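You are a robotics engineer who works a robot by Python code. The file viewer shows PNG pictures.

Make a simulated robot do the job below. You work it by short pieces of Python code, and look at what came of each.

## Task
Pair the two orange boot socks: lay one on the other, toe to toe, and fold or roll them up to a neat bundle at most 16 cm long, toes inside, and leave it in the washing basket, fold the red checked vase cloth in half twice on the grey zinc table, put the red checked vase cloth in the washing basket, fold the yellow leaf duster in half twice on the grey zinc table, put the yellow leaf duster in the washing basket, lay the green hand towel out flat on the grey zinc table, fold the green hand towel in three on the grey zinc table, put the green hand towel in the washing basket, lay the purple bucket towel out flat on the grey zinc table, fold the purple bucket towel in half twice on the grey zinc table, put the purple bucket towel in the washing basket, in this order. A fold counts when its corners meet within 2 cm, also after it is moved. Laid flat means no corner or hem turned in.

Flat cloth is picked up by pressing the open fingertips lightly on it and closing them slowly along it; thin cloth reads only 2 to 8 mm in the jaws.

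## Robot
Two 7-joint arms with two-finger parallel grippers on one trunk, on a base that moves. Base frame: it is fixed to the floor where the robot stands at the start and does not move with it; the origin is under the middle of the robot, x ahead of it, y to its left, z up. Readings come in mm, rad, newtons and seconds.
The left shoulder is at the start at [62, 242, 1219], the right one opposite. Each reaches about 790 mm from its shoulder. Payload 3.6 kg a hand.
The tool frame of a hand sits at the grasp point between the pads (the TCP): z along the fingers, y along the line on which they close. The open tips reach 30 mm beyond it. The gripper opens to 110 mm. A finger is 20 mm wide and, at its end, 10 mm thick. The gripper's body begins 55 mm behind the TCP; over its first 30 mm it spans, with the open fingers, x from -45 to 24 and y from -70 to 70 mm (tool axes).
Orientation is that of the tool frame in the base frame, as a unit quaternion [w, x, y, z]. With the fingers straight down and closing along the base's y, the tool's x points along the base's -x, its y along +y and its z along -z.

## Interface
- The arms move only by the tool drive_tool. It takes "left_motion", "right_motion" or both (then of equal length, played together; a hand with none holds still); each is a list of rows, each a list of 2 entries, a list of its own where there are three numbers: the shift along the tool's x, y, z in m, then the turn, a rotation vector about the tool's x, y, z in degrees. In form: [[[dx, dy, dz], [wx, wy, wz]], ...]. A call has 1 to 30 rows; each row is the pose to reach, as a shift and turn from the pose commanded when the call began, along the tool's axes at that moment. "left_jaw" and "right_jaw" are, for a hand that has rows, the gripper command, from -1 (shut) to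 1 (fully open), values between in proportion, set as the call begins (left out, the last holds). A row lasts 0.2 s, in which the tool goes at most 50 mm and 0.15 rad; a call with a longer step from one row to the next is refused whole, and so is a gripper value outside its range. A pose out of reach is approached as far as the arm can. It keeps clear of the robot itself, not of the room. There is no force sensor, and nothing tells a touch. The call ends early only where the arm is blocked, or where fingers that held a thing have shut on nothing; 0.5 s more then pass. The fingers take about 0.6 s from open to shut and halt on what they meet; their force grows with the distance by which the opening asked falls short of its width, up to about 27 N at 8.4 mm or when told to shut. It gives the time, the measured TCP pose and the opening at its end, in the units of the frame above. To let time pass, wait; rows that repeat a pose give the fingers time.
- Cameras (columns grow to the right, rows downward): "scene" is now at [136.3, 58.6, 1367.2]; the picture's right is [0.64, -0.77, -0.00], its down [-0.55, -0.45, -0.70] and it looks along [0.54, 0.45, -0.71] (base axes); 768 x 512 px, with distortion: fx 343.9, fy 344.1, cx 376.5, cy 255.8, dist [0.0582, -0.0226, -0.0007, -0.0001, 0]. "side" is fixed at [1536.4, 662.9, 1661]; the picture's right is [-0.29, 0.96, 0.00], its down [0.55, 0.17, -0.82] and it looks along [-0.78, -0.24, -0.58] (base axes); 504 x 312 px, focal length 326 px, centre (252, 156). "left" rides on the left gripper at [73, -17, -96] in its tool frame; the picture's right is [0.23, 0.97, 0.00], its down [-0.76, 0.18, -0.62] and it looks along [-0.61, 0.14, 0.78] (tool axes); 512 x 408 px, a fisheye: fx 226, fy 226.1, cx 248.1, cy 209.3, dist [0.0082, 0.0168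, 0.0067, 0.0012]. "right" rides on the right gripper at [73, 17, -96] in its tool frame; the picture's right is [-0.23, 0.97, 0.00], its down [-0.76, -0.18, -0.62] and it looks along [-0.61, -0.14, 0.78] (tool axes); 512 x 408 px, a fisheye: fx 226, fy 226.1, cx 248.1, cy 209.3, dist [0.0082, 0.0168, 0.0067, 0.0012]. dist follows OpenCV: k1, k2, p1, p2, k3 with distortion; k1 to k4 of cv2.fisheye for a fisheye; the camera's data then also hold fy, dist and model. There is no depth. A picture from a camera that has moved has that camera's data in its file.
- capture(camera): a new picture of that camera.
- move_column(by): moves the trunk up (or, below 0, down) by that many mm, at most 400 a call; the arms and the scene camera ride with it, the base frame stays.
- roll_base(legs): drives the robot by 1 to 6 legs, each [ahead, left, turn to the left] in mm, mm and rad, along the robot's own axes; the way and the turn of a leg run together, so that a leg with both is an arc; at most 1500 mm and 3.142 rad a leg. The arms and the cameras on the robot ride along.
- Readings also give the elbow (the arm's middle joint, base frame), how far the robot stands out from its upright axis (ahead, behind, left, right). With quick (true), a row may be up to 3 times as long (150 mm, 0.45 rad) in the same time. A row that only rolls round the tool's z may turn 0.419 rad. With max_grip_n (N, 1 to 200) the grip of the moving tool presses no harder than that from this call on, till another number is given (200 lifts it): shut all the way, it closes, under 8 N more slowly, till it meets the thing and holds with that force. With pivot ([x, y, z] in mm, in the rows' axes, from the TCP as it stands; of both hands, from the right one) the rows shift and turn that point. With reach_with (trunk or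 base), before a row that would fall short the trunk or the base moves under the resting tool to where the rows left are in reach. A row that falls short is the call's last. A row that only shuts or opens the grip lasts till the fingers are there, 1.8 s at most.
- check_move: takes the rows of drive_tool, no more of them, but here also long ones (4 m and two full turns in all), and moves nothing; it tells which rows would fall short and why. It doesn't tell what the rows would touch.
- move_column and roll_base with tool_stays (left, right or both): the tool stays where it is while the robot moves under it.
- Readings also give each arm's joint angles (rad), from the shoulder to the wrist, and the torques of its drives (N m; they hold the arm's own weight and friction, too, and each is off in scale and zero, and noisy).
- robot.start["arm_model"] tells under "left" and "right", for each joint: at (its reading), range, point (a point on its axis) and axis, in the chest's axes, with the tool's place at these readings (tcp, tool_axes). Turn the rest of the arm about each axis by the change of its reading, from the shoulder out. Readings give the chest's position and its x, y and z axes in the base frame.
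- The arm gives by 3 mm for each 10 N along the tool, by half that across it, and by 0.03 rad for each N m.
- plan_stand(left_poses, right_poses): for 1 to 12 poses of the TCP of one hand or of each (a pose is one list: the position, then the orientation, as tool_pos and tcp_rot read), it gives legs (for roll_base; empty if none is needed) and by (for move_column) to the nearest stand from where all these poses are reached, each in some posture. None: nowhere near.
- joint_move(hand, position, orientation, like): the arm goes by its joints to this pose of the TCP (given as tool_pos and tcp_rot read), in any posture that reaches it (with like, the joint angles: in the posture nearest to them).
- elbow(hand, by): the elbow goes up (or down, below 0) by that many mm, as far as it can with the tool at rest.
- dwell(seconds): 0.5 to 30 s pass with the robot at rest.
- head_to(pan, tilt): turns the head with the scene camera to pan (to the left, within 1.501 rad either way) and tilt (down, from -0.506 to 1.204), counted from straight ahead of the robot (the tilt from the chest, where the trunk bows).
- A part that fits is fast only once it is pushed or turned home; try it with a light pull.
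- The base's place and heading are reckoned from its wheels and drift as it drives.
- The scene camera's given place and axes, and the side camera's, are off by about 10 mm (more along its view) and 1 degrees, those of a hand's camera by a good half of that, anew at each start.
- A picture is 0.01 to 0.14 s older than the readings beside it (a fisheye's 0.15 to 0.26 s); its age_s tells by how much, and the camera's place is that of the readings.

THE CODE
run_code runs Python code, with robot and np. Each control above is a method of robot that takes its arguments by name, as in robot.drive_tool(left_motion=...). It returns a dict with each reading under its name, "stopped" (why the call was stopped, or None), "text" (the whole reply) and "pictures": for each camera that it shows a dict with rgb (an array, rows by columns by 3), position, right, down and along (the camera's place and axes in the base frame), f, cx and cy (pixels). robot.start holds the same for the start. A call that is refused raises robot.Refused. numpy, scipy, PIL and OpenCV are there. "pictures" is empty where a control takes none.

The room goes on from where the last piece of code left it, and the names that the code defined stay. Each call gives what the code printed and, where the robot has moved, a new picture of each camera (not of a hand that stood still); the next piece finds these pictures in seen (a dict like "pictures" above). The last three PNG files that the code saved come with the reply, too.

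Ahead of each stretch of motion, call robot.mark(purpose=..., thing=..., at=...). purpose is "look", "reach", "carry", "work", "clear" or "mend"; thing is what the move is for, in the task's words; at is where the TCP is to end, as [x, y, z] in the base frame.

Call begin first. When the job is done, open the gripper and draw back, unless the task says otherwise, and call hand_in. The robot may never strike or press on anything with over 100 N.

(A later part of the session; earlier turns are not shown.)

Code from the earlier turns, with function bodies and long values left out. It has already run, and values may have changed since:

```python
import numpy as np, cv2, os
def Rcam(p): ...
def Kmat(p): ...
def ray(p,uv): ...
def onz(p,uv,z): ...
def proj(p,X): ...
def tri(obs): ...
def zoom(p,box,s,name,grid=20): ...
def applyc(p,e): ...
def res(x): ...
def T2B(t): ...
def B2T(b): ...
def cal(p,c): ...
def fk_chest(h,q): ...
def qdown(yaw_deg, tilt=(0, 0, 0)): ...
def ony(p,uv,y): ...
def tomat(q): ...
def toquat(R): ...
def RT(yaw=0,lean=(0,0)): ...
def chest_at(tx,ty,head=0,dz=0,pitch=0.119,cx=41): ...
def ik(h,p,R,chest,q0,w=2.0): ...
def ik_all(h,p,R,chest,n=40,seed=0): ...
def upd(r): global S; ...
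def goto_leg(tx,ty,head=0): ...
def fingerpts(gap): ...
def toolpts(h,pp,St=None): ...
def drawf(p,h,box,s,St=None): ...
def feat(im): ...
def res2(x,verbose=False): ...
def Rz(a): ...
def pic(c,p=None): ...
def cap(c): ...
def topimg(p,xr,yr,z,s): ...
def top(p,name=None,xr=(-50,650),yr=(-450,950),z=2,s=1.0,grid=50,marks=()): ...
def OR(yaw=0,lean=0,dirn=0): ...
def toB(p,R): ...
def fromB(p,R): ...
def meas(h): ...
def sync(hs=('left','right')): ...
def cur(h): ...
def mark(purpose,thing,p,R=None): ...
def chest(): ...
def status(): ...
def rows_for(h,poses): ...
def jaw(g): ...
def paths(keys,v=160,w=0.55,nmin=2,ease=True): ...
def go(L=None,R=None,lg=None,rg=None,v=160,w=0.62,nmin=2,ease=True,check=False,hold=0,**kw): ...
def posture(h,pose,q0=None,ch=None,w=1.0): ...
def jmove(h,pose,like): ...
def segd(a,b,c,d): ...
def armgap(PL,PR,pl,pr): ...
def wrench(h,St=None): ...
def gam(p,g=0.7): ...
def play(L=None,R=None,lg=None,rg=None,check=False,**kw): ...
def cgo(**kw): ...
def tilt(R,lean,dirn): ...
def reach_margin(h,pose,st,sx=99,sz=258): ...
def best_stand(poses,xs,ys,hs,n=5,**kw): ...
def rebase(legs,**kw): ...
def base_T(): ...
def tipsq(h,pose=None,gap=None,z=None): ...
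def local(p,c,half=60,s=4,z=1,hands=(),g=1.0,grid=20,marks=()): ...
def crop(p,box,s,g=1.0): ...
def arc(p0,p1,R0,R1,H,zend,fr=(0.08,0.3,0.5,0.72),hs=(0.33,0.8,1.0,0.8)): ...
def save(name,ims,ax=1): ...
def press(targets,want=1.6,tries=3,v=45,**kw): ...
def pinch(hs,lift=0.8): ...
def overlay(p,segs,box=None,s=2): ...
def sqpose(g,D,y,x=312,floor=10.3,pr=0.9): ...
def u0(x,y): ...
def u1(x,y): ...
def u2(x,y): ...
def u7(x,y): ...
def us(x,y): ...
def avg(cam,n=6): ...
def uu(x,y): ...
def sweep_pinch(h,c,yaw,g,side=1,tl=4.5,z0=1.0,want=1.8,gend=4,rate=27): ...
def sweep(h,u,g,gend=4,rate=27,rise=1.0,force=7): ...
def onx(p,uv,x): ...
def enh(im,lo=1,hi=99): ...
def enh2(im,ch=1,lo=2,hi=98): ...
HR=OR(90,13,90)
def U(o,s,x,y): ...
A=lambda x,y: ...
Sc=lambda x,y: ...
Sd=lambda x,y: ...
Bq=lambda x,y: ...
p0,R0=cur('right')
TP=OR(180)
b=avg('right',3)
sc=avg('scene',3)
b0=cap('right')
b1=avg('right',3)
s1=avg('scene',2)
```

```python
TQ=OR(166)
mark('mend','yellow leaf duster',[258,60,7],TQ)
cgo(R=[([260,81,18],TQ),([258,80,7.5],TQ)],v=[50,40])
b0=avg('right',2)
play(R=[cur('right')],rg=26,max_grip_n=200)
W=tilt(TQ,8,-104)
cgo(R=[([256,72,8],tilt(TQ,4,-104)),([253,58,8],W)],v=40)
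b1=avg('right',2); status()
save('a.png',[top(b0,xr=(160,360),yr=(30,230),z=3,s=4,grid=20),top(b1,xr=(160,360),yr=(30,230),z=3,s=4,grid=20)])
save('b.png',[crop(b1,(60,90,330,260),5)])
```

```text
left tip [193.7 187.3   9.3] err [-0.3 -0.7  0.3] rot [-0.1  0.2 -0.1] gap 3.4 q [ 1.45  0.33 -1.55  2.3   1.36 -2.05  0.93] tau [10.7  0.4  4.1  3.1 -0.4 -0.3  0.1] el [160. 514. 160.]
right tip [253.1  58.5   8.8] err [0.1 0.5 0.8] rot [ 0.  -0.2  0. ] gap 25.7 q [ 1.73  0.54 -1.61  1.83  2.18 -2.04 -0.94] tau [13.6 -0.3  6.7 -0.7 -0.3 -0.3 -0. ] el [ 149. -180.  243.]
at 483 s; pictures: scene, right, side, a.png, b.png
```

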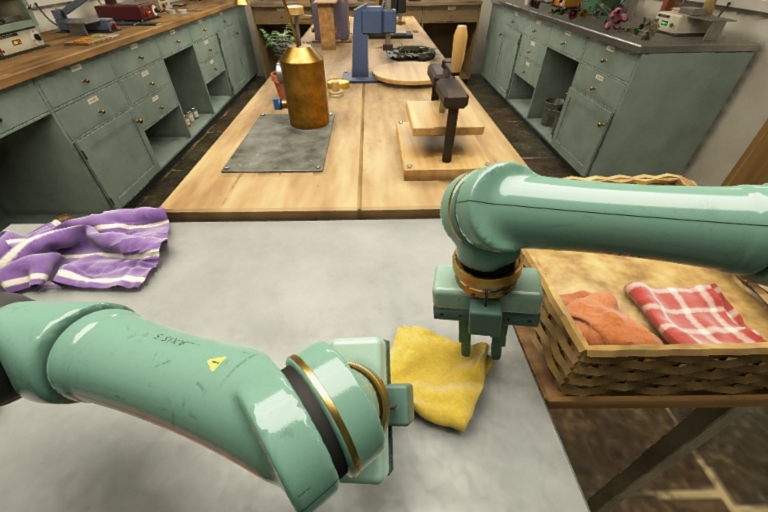

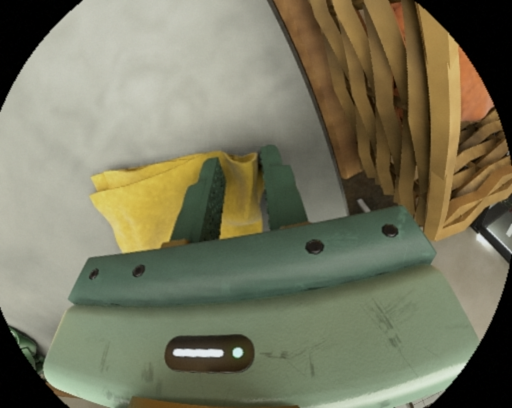

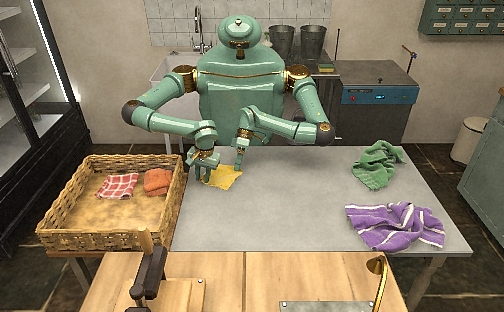

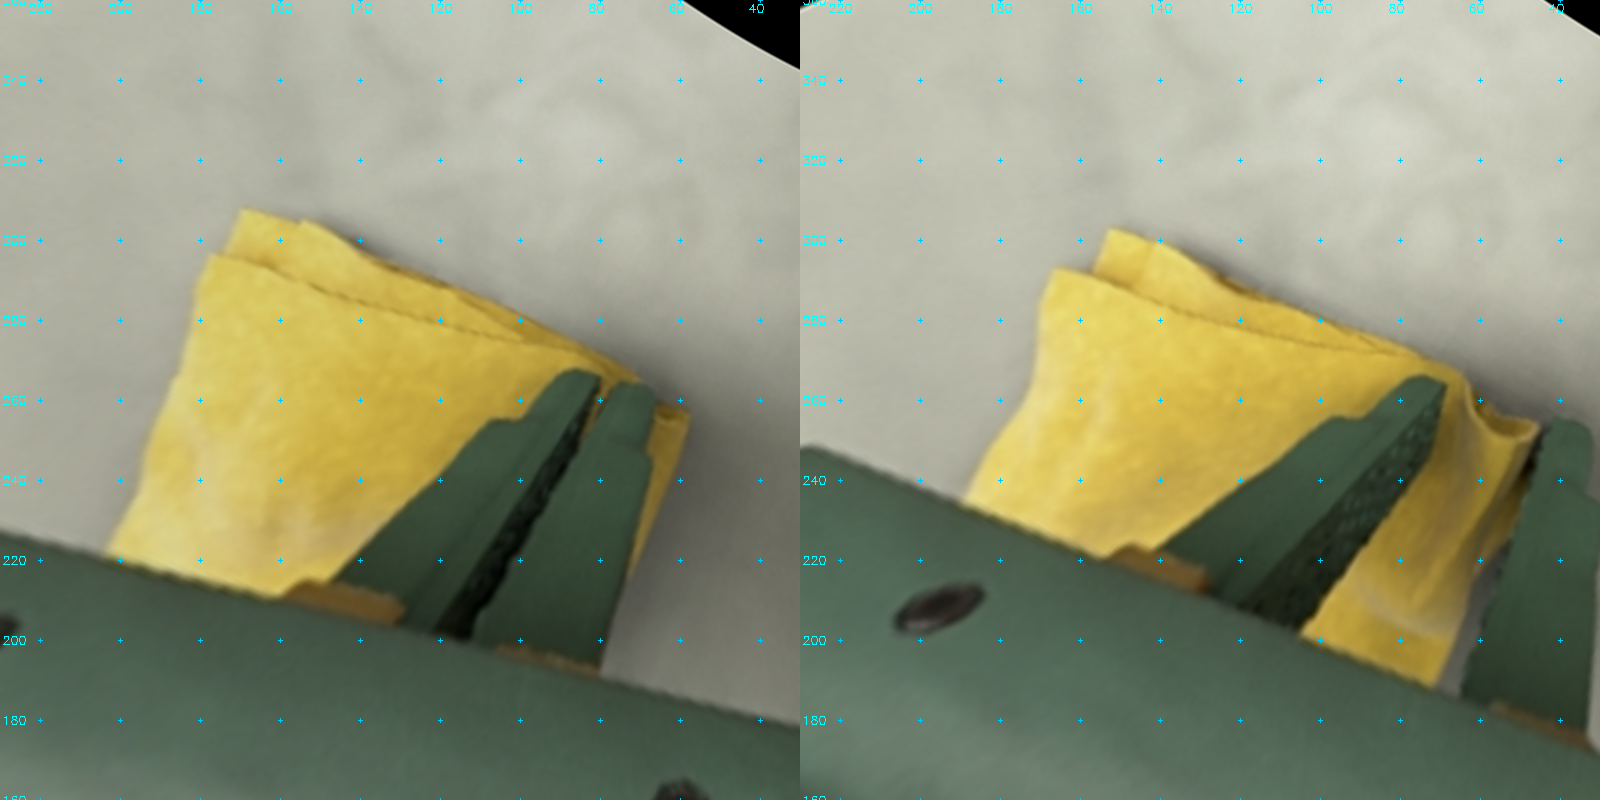

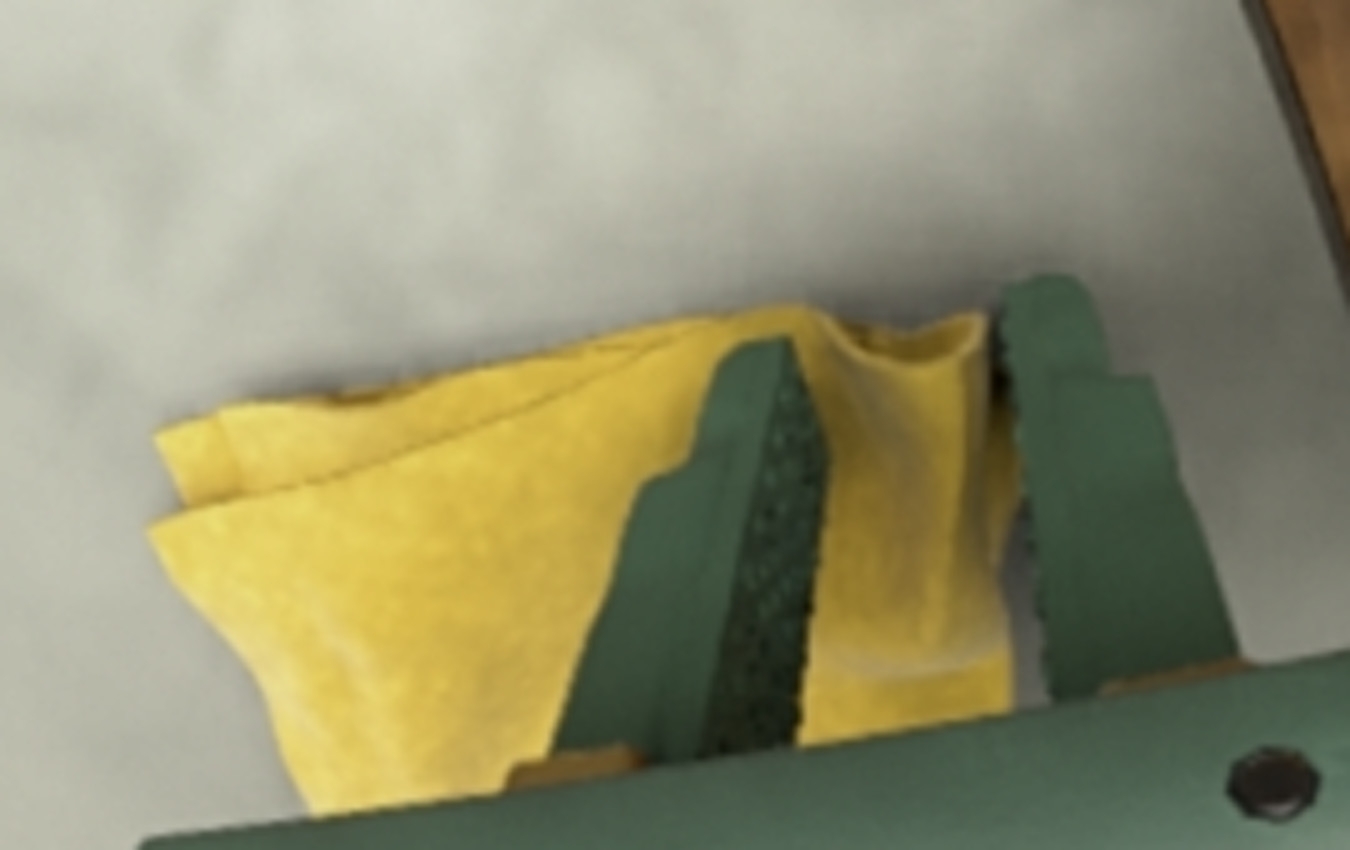

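```python
TC=OR(159,5,-111)
mark('mend','yellow leaf duster',[275,150,4],TC)
cgo(R=[([253,58,22],W),([258,80,40],OR(163,6,-108)),([274,140,38],TC),([276,150,24],TC)],v=[60,110,130,70])
b1=avg('right',3); s1=avg('scene',2); status()
save('a.png',[top(s1,xr=(140,340),yr=(20,220),z=4,s=4,grid=20),local(b1,(260,130),half=100,s=4,z=3,hands=('right',))])
save('b.png',[crop(b1,(130,80,400,260),5)])
```

```text
left tip [193.7 187.5   9.4] err [-0.3 -0.5  0.4] rot [-0.   0.2  0.1] gap 3.4 q [ 1.45  0.33 -1.55  2.3   1.36 -2.05  0.93] tau [10.6 -0.1  4.1  3.1 -0.5 -0.2  0.1] el [160. 514. 160.]
right tip [276.6 150.4  24.3] err [0.6 0.4 0.3] rot [ 0.1  0.1 -0.1] gap 25.7 q [ 1.77  0.28 -1.6   1.57  2.22 -1.98 -0.83] tau [14.9 -0.2  7.8 -0.1 -0.3  0.1 -0.1] el [ 176. -101.  255.]
at 485 s; pictures: scene, right, side, a.png, b.png
```

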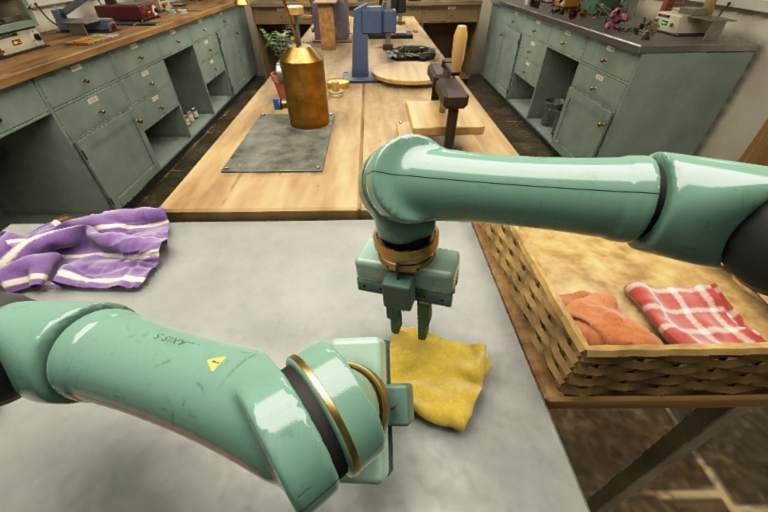

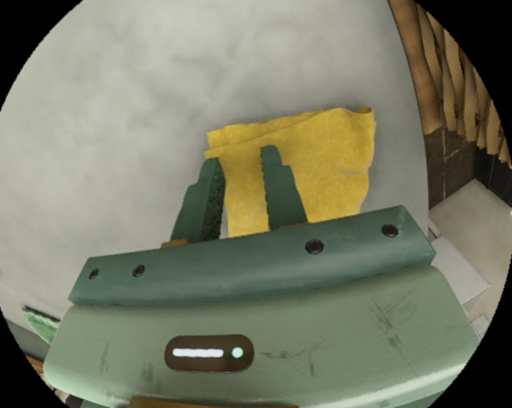

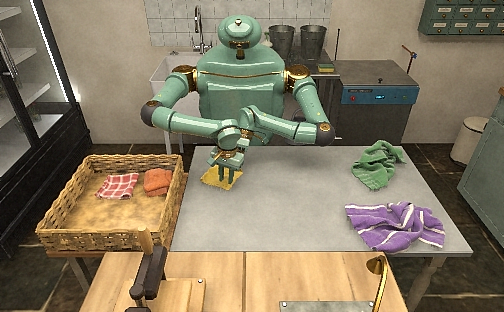

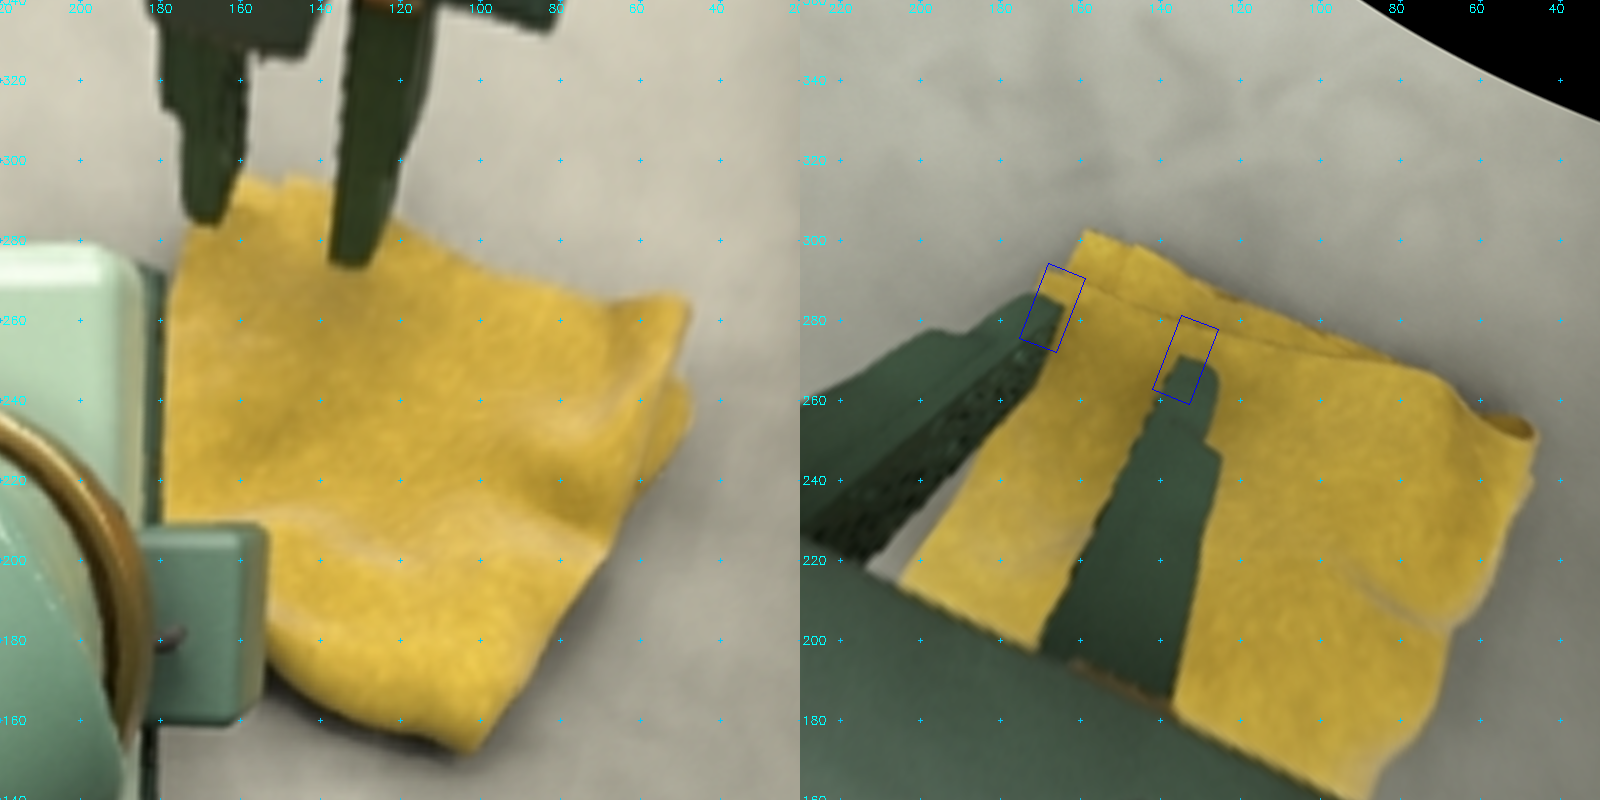

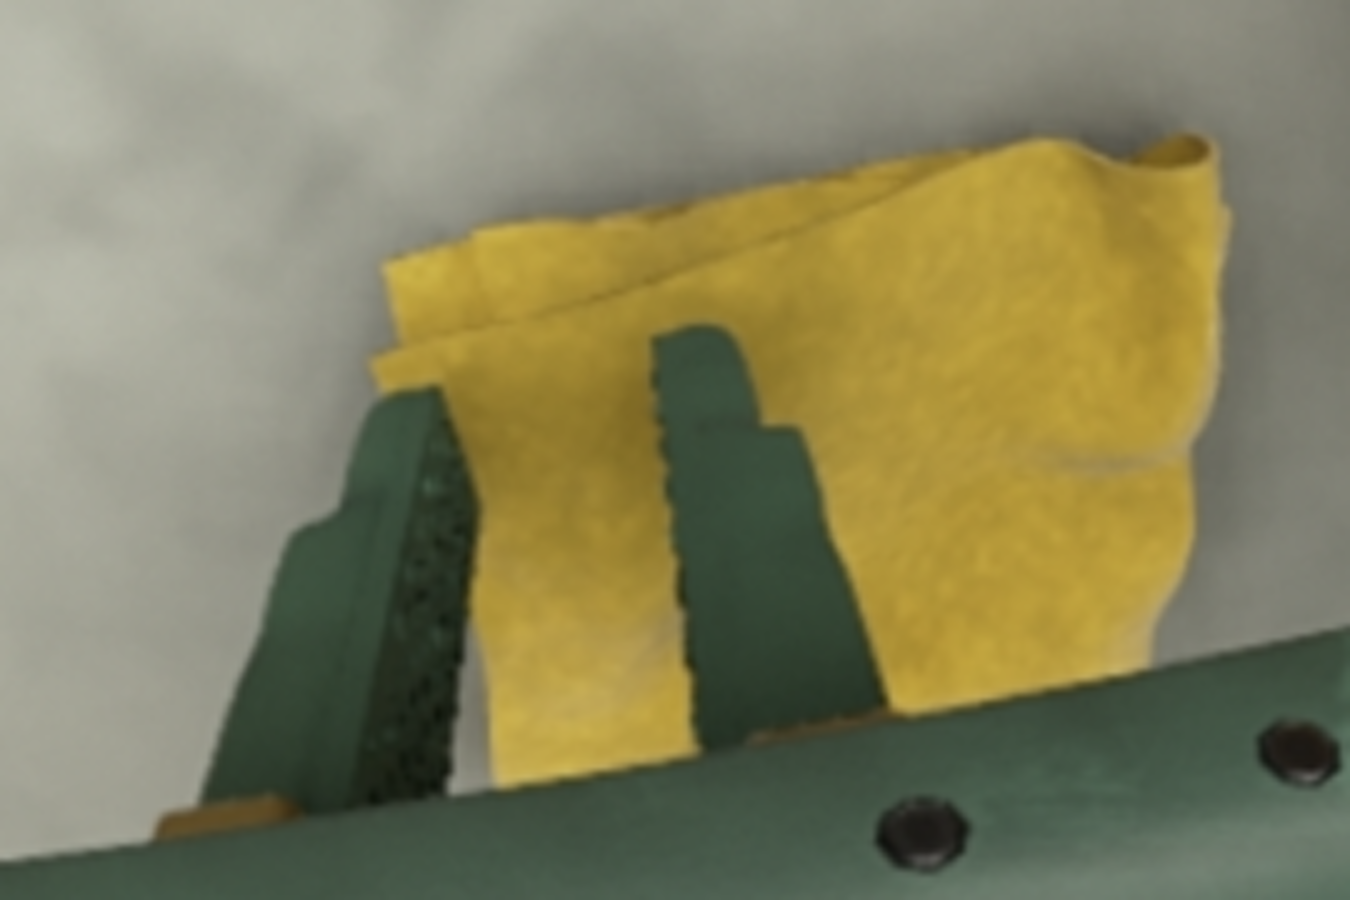

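```python
press({'right':([274.5,150.5],1.4,TC)},want=1.6,tries=2)
b0=avg('right',2)
pinch(['right'],lift=1.2)
b1=avg('right',2); status()
save('a.png',[local(b0,(275,140),half=60,s=6,z=3),local(b1,(275,140),half=60,s=6,z=3)])
save('b.png',[crop(b1,(170,100,330,220),8)])
```

```text
z {'right': 1.4} give {'right': 3.8}
z {'right': 3.6} give {'right': 1.7}
gaps {'right': 3.1} {'right': 2.1}
left tip [193.5 187.6   9.5] err [-0.5 -0.4  0.5] rot [-0.   0.2 -0.1] gap 3.4 q [ 1.45  0.33 -1.55  2.3   1.36 -2.05  0.93] tau [10.8  0.   4.   2.8 -0.5 -0.3  0. ] el [159. 514. 161.]
right tip [274.  151.1   5.3] err [-0.5  0.6  0.5] rot [-0.   0.1  0.1] gap 2.1 q [ 1.73  0.28 -1.61  1.58  2.17 -1.96 -0.84] tau [13.3  0.1  6.3 -0.5 -0.2 -0.1 -0. ] el [ 175. -101.  242.]
at 490 s; pictures: scene, right, side, a.png, b.png
```

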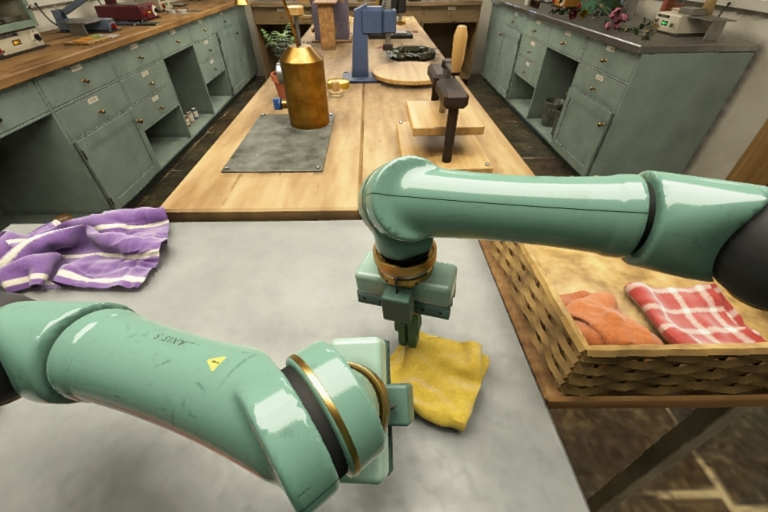

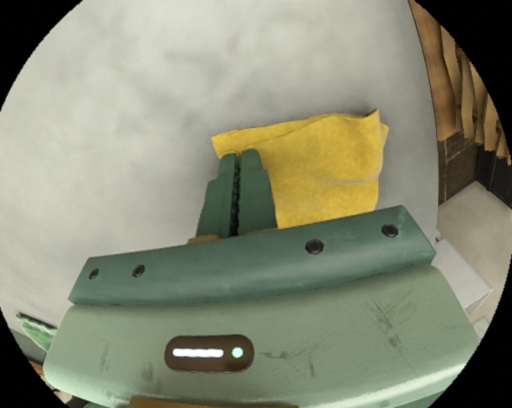

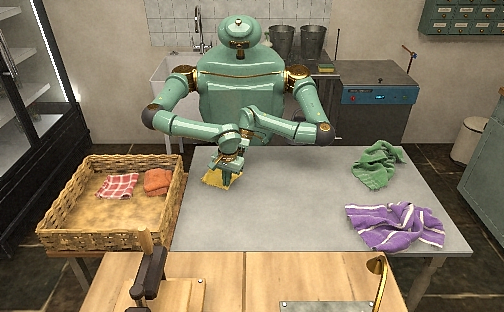

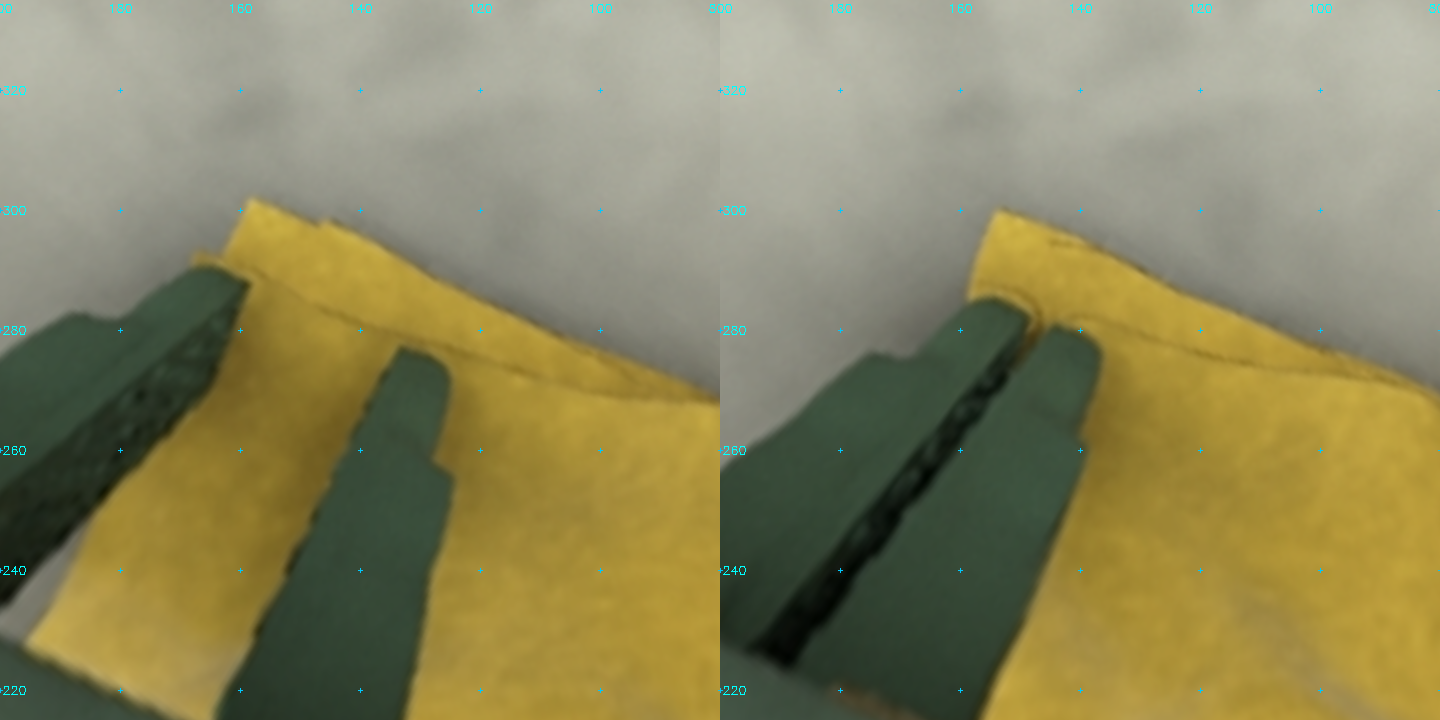

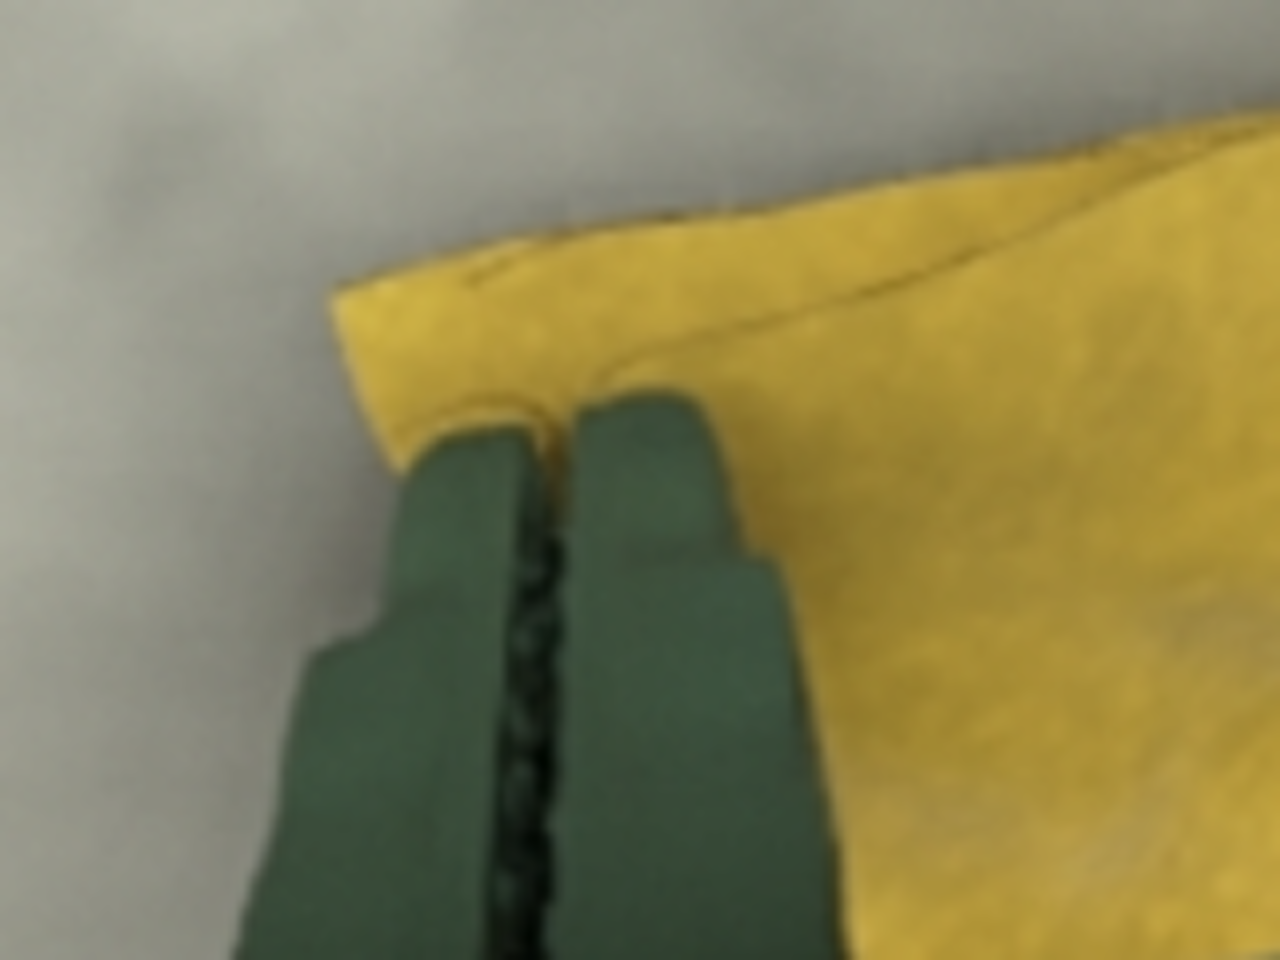

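```python
cgo(R=[([278,149,8.5],TC),([280,147.5,8.5],TC)],v=25)
b0=avg('right',2)
pL,RL=cur('left')
play(L=[(pL+[-1,0,3],RL)],R=[([280,147.5,11],TC)],lg=24,rg=13,max_grip_n=200)
HL=OR(-112,13,-112); HR=OR(68,13,68)
mark('clear','yellow leaf duster',[185,108,52],HR)
cgo(L=[(pL+[-4,3,20],tilt(OR(-90,13,-90),25,0)),(pL+[-4,5,42],tilt(OR(-95,13,-95),15,0)),([205,195,55],OR(-105,13,-105)),([206,192,55],HL)],
    R=[([280,147,28],TC),([272,140,50],OR(148,4,-111)),([215,112,58],OR(95,9,70)),([180,108,55],HR)],v=[70,110,160,110],w=0.7)
a=avg('left',3); b=avg('right',3); sc=avg('scene',3); status()
save('a.png',[top(a,xr=(130,330),yr=(30,230),z=4,s=4,grid=20),top(b,xr=(130,330),yr=(30,230),z=4,s=4,grid=20)])
save('b.png',[top(sc,xr=(130,330),yr=(30,230),z=4,s=4,grid=20),local(b0,(275,140),half=60,s=6,z=3)])
save('c.png',[crop(a,(170,90,400,270),4),crop(b,(80,70,310,250),4)])
```

```text
left tip [205.6 192.4  55.5] err [-0.4  0.4  0.5] rot [-0.1  0.3 -0.1] gap 23.4 q [ 1.56  0.33 -1.29  1.85  2.19 -1.99  0.2 ] tau [13.4  0.7  4.4  2.2  0.   0.2  0.1] el [170. 515. 202.]
right tip [179.5 107.9  54.4] err [-0.5 -0.1 -0.6] rot [-0.1 -0.2  0.1] gap 13.0 q [ 1.96  0.7  -1.73  2.26  1.99 -1.47  0.79] tau [11.1 -0.3  6.9 -1.3 -0.2  0.1 -0. ] el [ 120. -222.  302.]
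at 495 s; pictures: scene, right, left, side, a.png, b.png, c.png
```

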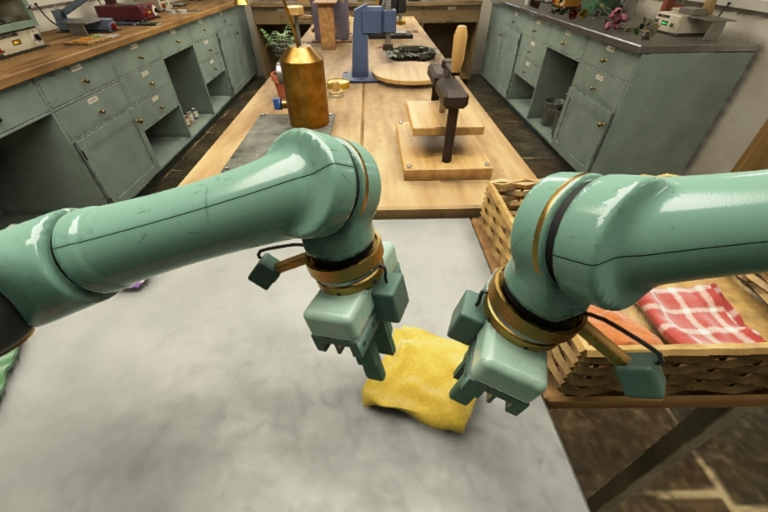

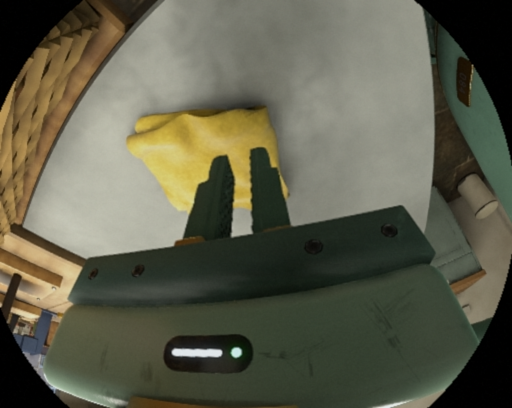

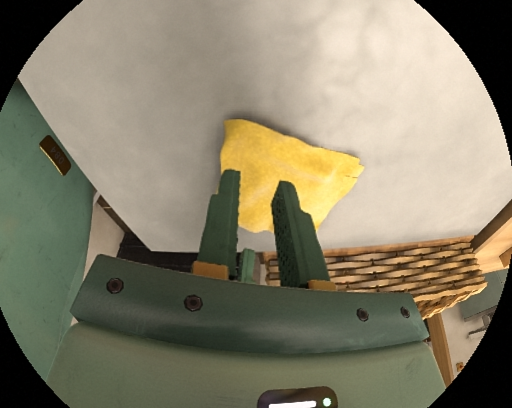

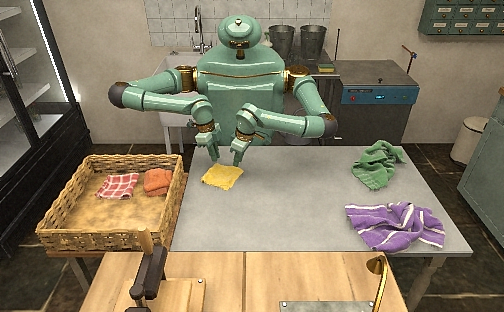

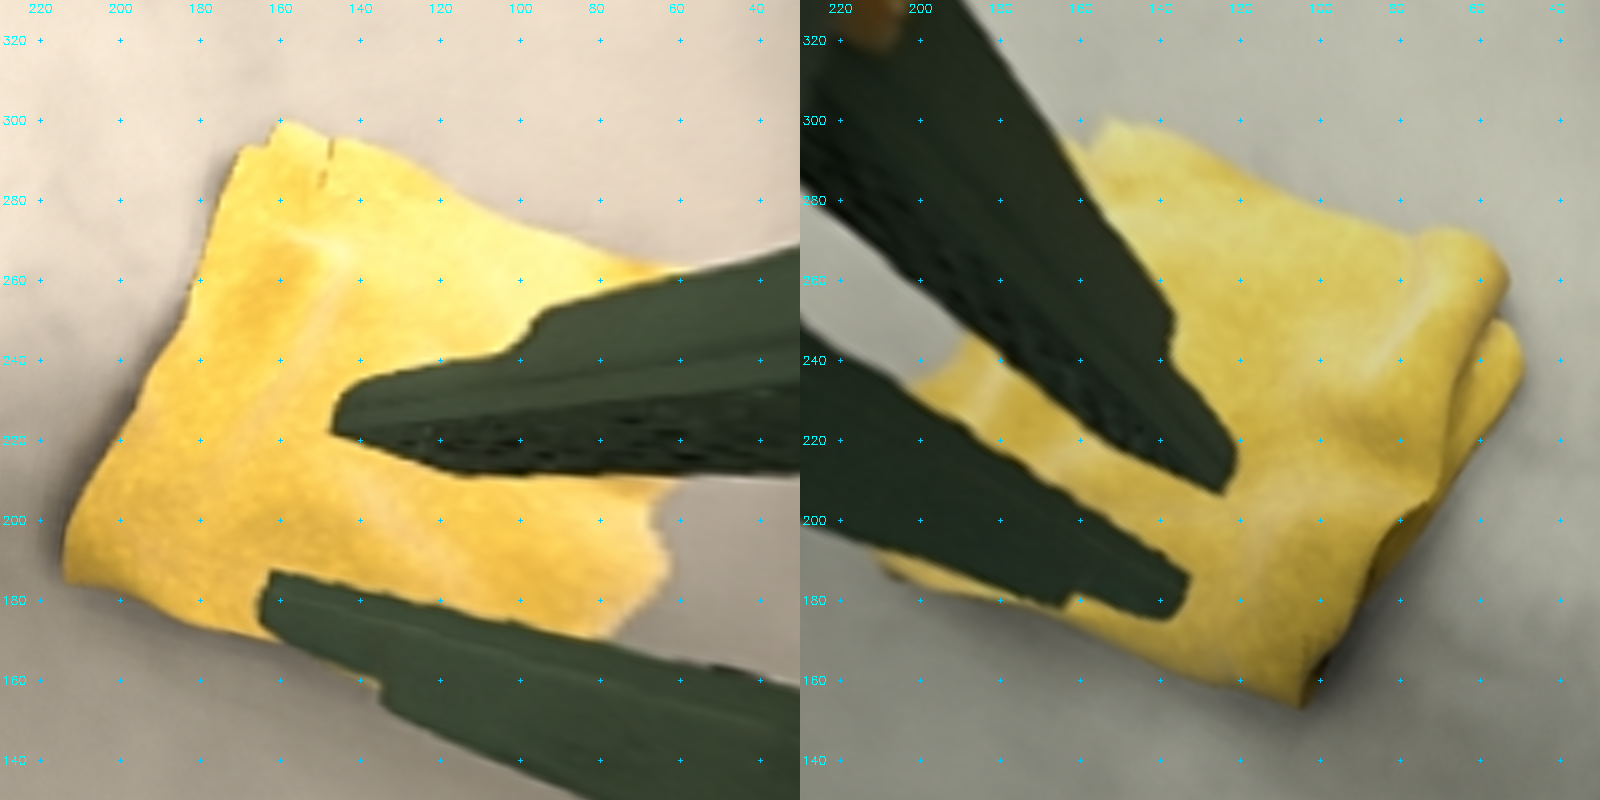

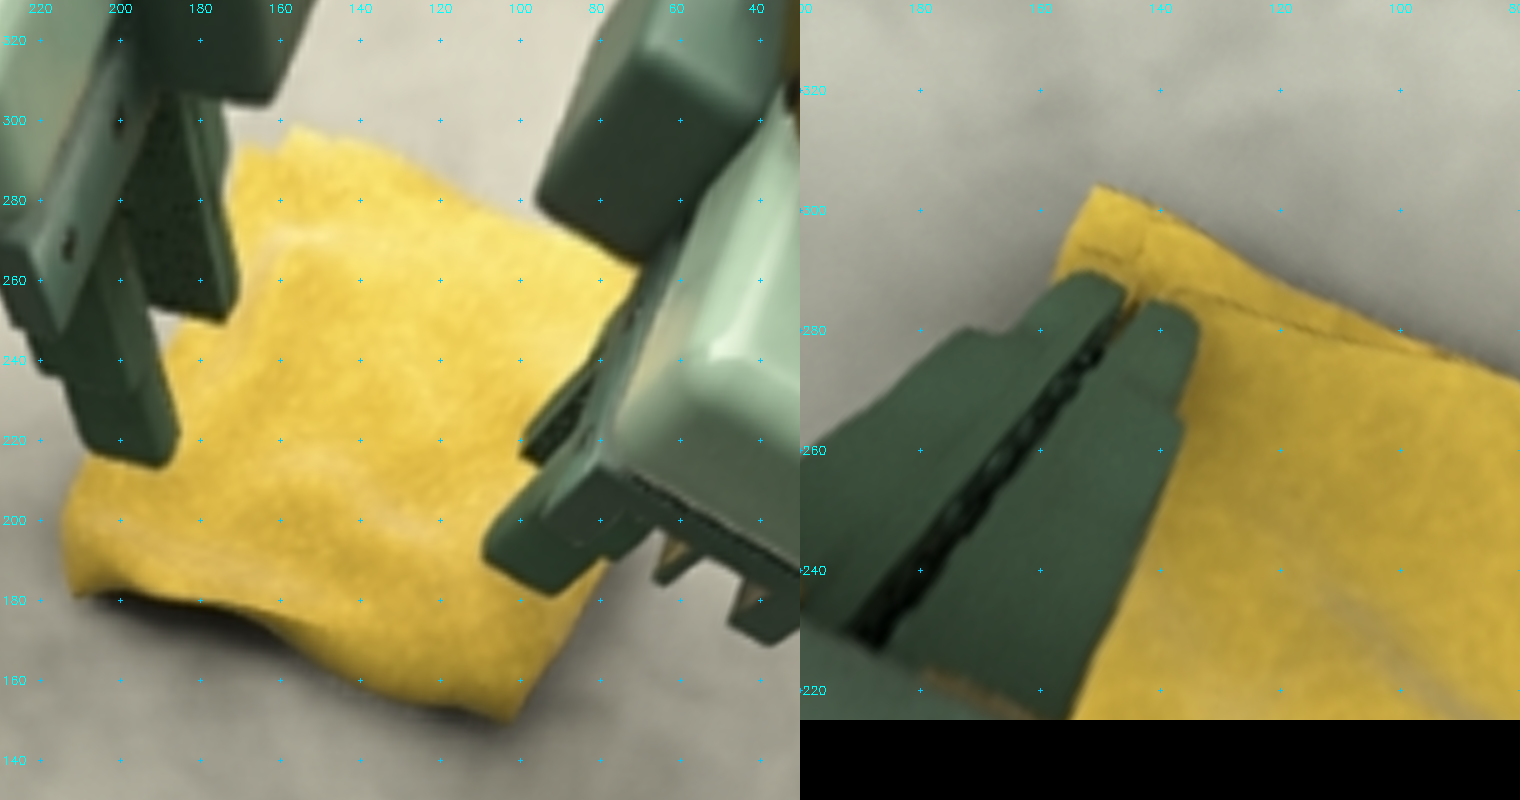

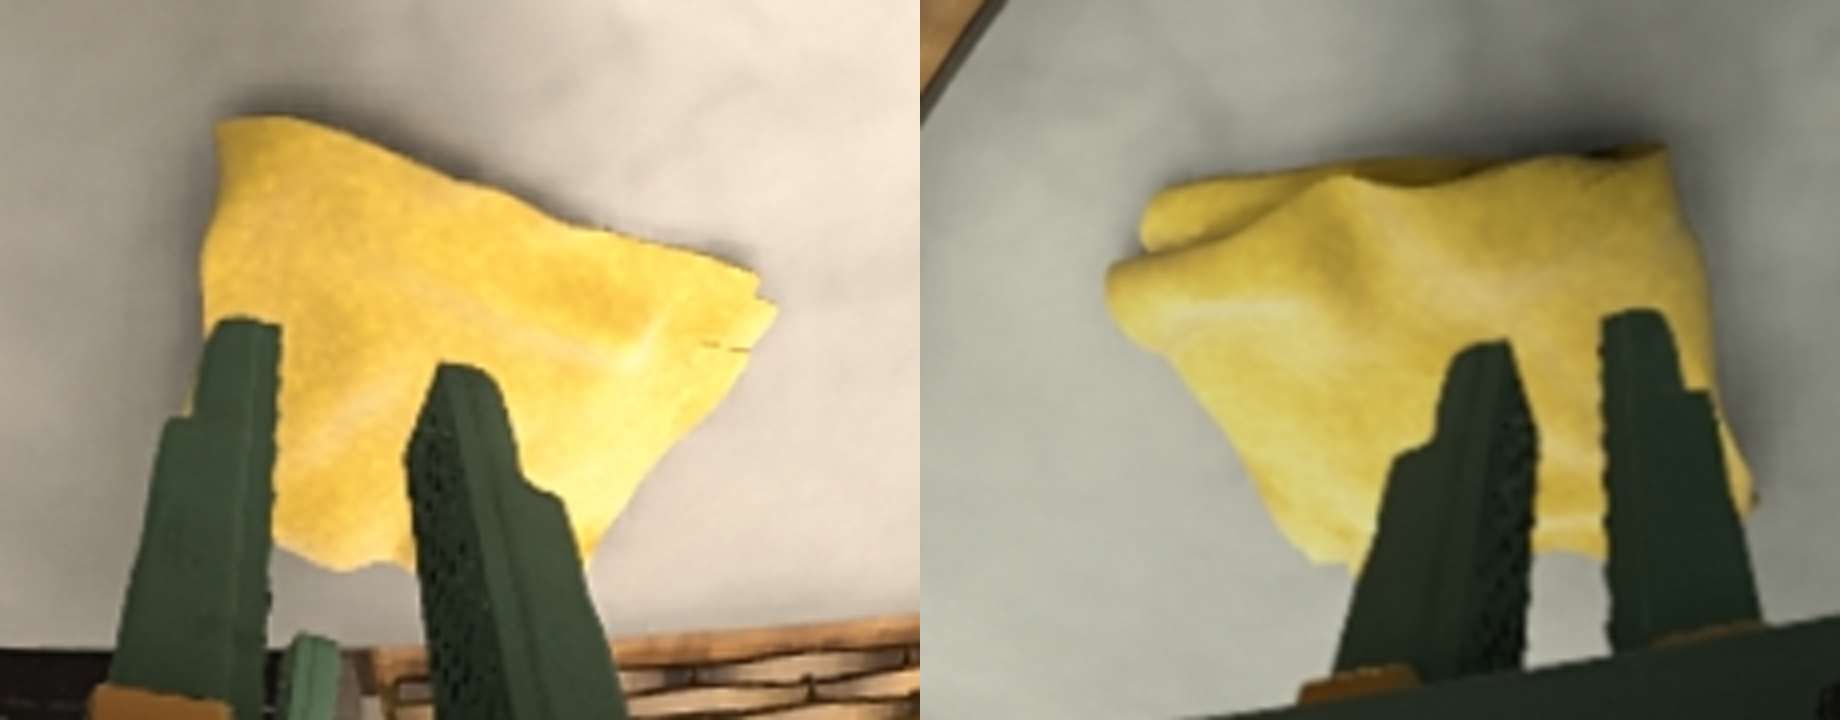

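```python
uu_=np.array([0.39,0.92,0]); vv_=np.array([0.92,-0.39,0])
PL=OR(-113,28,-113); WR=OR(67,5,67)
mark('mend','yellow leaf duster',[298,132,8],PL)
cL=np.array([296,147,0.])-4*uu_-1*vv_-8.8*uu_+9*vv_
cR=np.array([296,147,0.])-70*uu_-18*vv_
print(cL,cR)
cgo(L=[([250,180,52],OR(-113,20,-113)),(cL+[2,6,38],PL),(cL+[0,0,22],PL)],R=[([205,98,54],OR(67,9,67)),(cR+[-3,-3,44],WR),(cR+[0,0,30],WR)],lg=8,rg=6,v=[130,130,60])
a=avg('left',4); b=avg('right',3); status()
def blue(im,k=1.3): return np.repeat(np.clip(im[...,2:3].astype(float)*k,0,255).astype(np.uint8),3,2)
im=local(a,(285,140),half=50,s=8,z=3,hands=('left',))
save('a.png',[im,blue(im)])
save('b.png',[local(b,(240,100),half=80,s=5,z=4,hands=('right',))])
```

```text
[298.368 132.104   0.   ] [252.14  89.62   0.  ]
left tip [298.  131.8  22. ] err [-0.4 -0.3 -0. ] rot [ 0.1 -0.1 -0. ] gap 7.0 q [ 1.4   0.12 -1.09  1.29  2.06 -1.88 -0.31] tau [14.5 -0.8  4.   5.   0.2  0.6  0.1] el [166. 451. 153.]
right tip [251.5  89.   29. ] err [-0.7 -0.6 -1. ] rot [0.1 0.1 0.2] gap 6.2 q [ 1.93  0.6  -1.78  1.92  2.1  -1.58  0.6 ] tau [13.4  0.   7.6 -0.8 -0.3  0.1 -0. ] el [ 139. -196.  293.]
at 497 s; pictures: scene, right, left, side, a.png, b.png
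```

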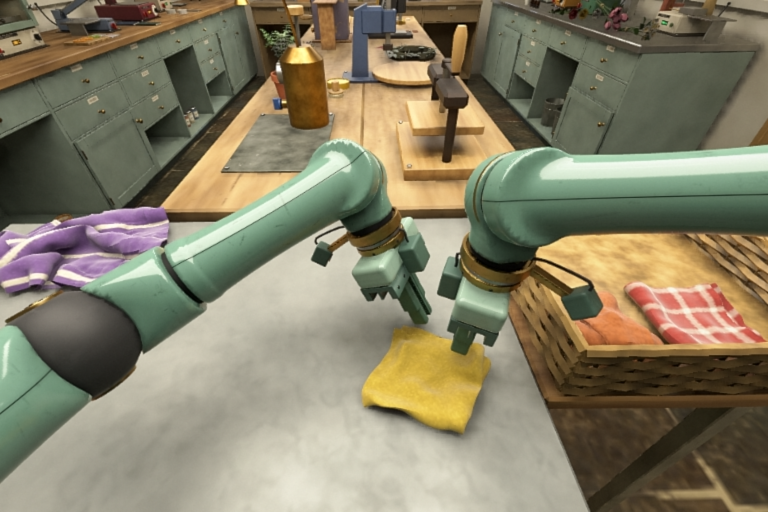

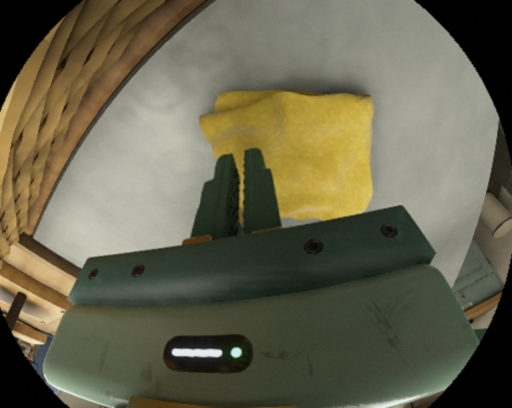

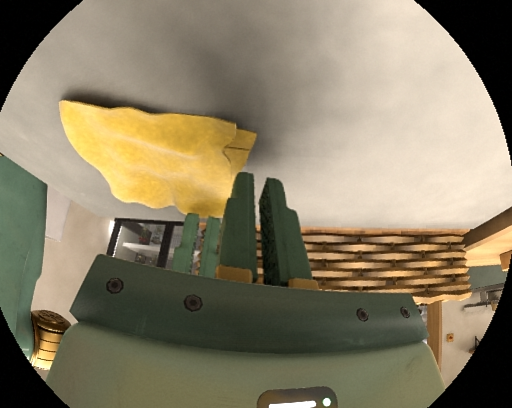

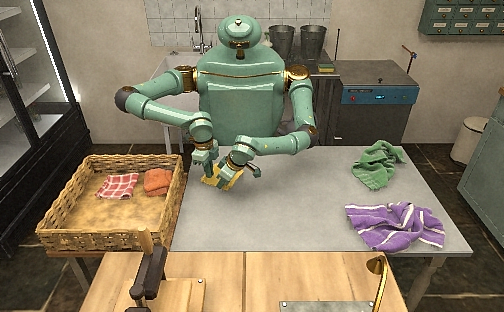

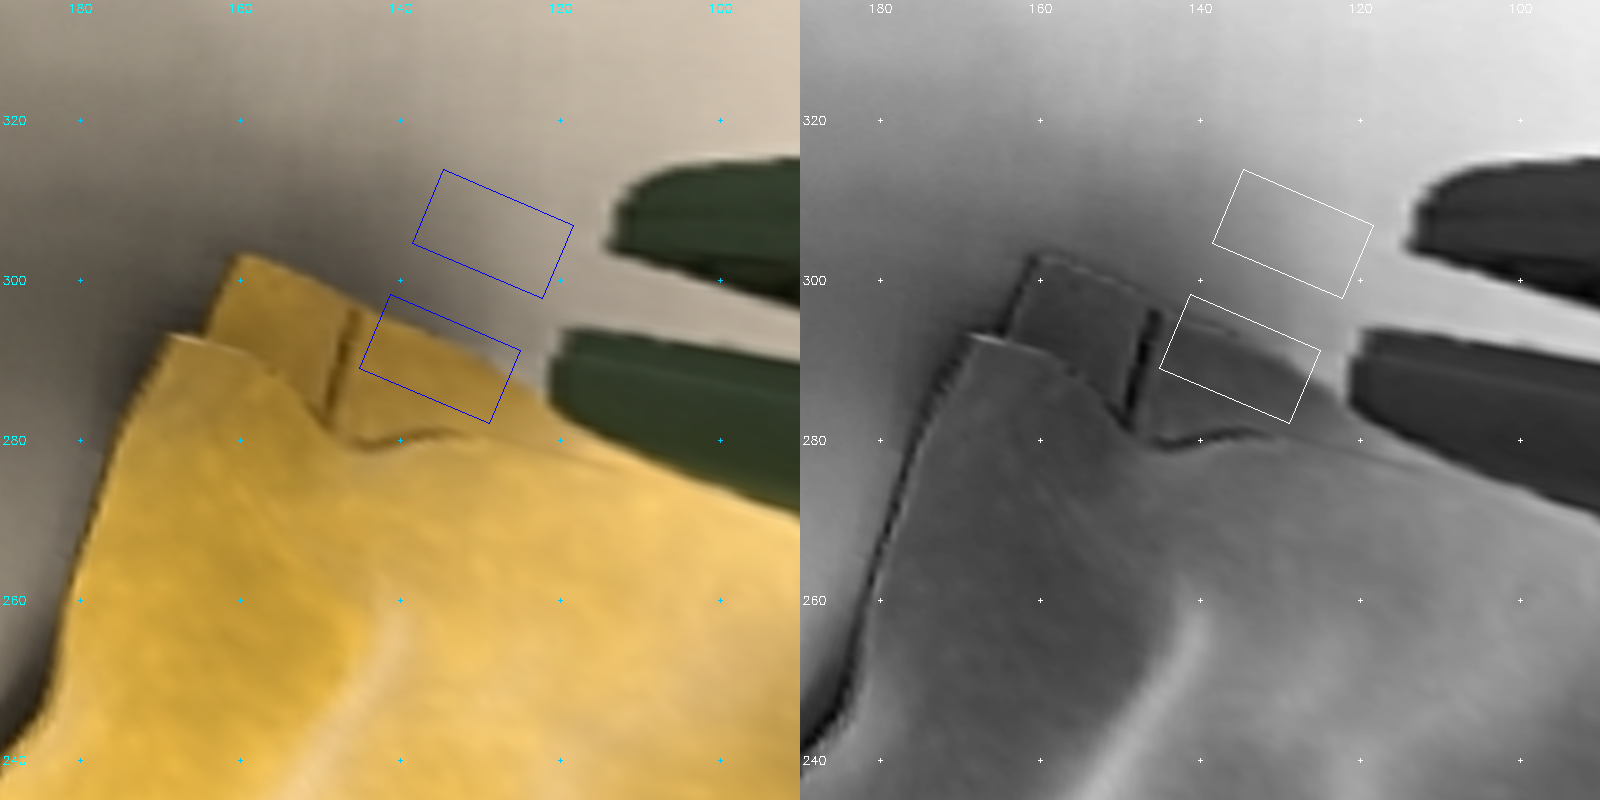

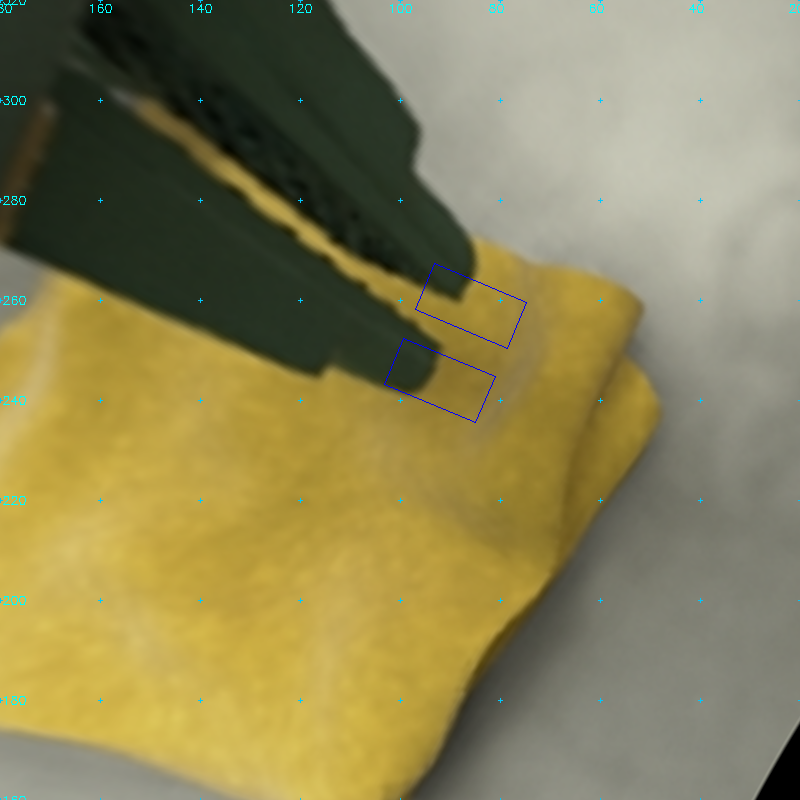

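```python
c1=cL-2*vv_
press({'left':(c1[:2],6.6,PL),'right':(cR[:2],4.8,WR)},want=1.4,tries=2)
a0=avg('left',2)
pr=cur('right')[0].copy()
mark('mend','yellow leaf duster',pr-18*uu_,WR)
go(R=[(pr-9*uu_,OR(64,5,67)),(pr-18*uu_,OR(60,5,67))],v=25)
a=avg('left',3); b=avg('right',3); status()
save('a.png',[local(a0,(285,140),half=50,s=8,z=3),local(a,(285,140),half=50,s=8,z=3)])
save('b.png',[local(b,(230,100),half=90,s=4.5,z=4),top(avg('scene',2),xr=(130,330),yr=(20,220),z=4,s=4,grid=20)])
```

```text
z {'left': 6.6, 'right': 4.8} give {'left': 0.6, 'right': 1.7}
z {'left': 5.3, 'right': 4.8} give {'left': 1.7, 'right': 1.7}
left tip [296.2 133.    7. ] err [-0.3  0.1  1.7] rot [-0.2  0.   0.1] gap 7.0 q [ 1.36  0.12 -1.09  1.29  2.02 -1.86 -0.34] tau [13.4 -0.1  3.1  4.  -0.1 -0.   0. ] el [162. 453. 144.]
right tip [245.4  74.1   6.7] err [0.2 1.1 1.9] rot [-0.3 -0.3  0.1] gap 6.2 q [ 1.9   0.64 -1.81  1.96  2.02 -1.54  0.7 ] tau [11.1  0.4  5.9 -0.9  0.1 -0.2 -0. ] el [ 133. -207.  282.]
at 500 s; pictures: scene, right, left, side, a.png, b.png
```

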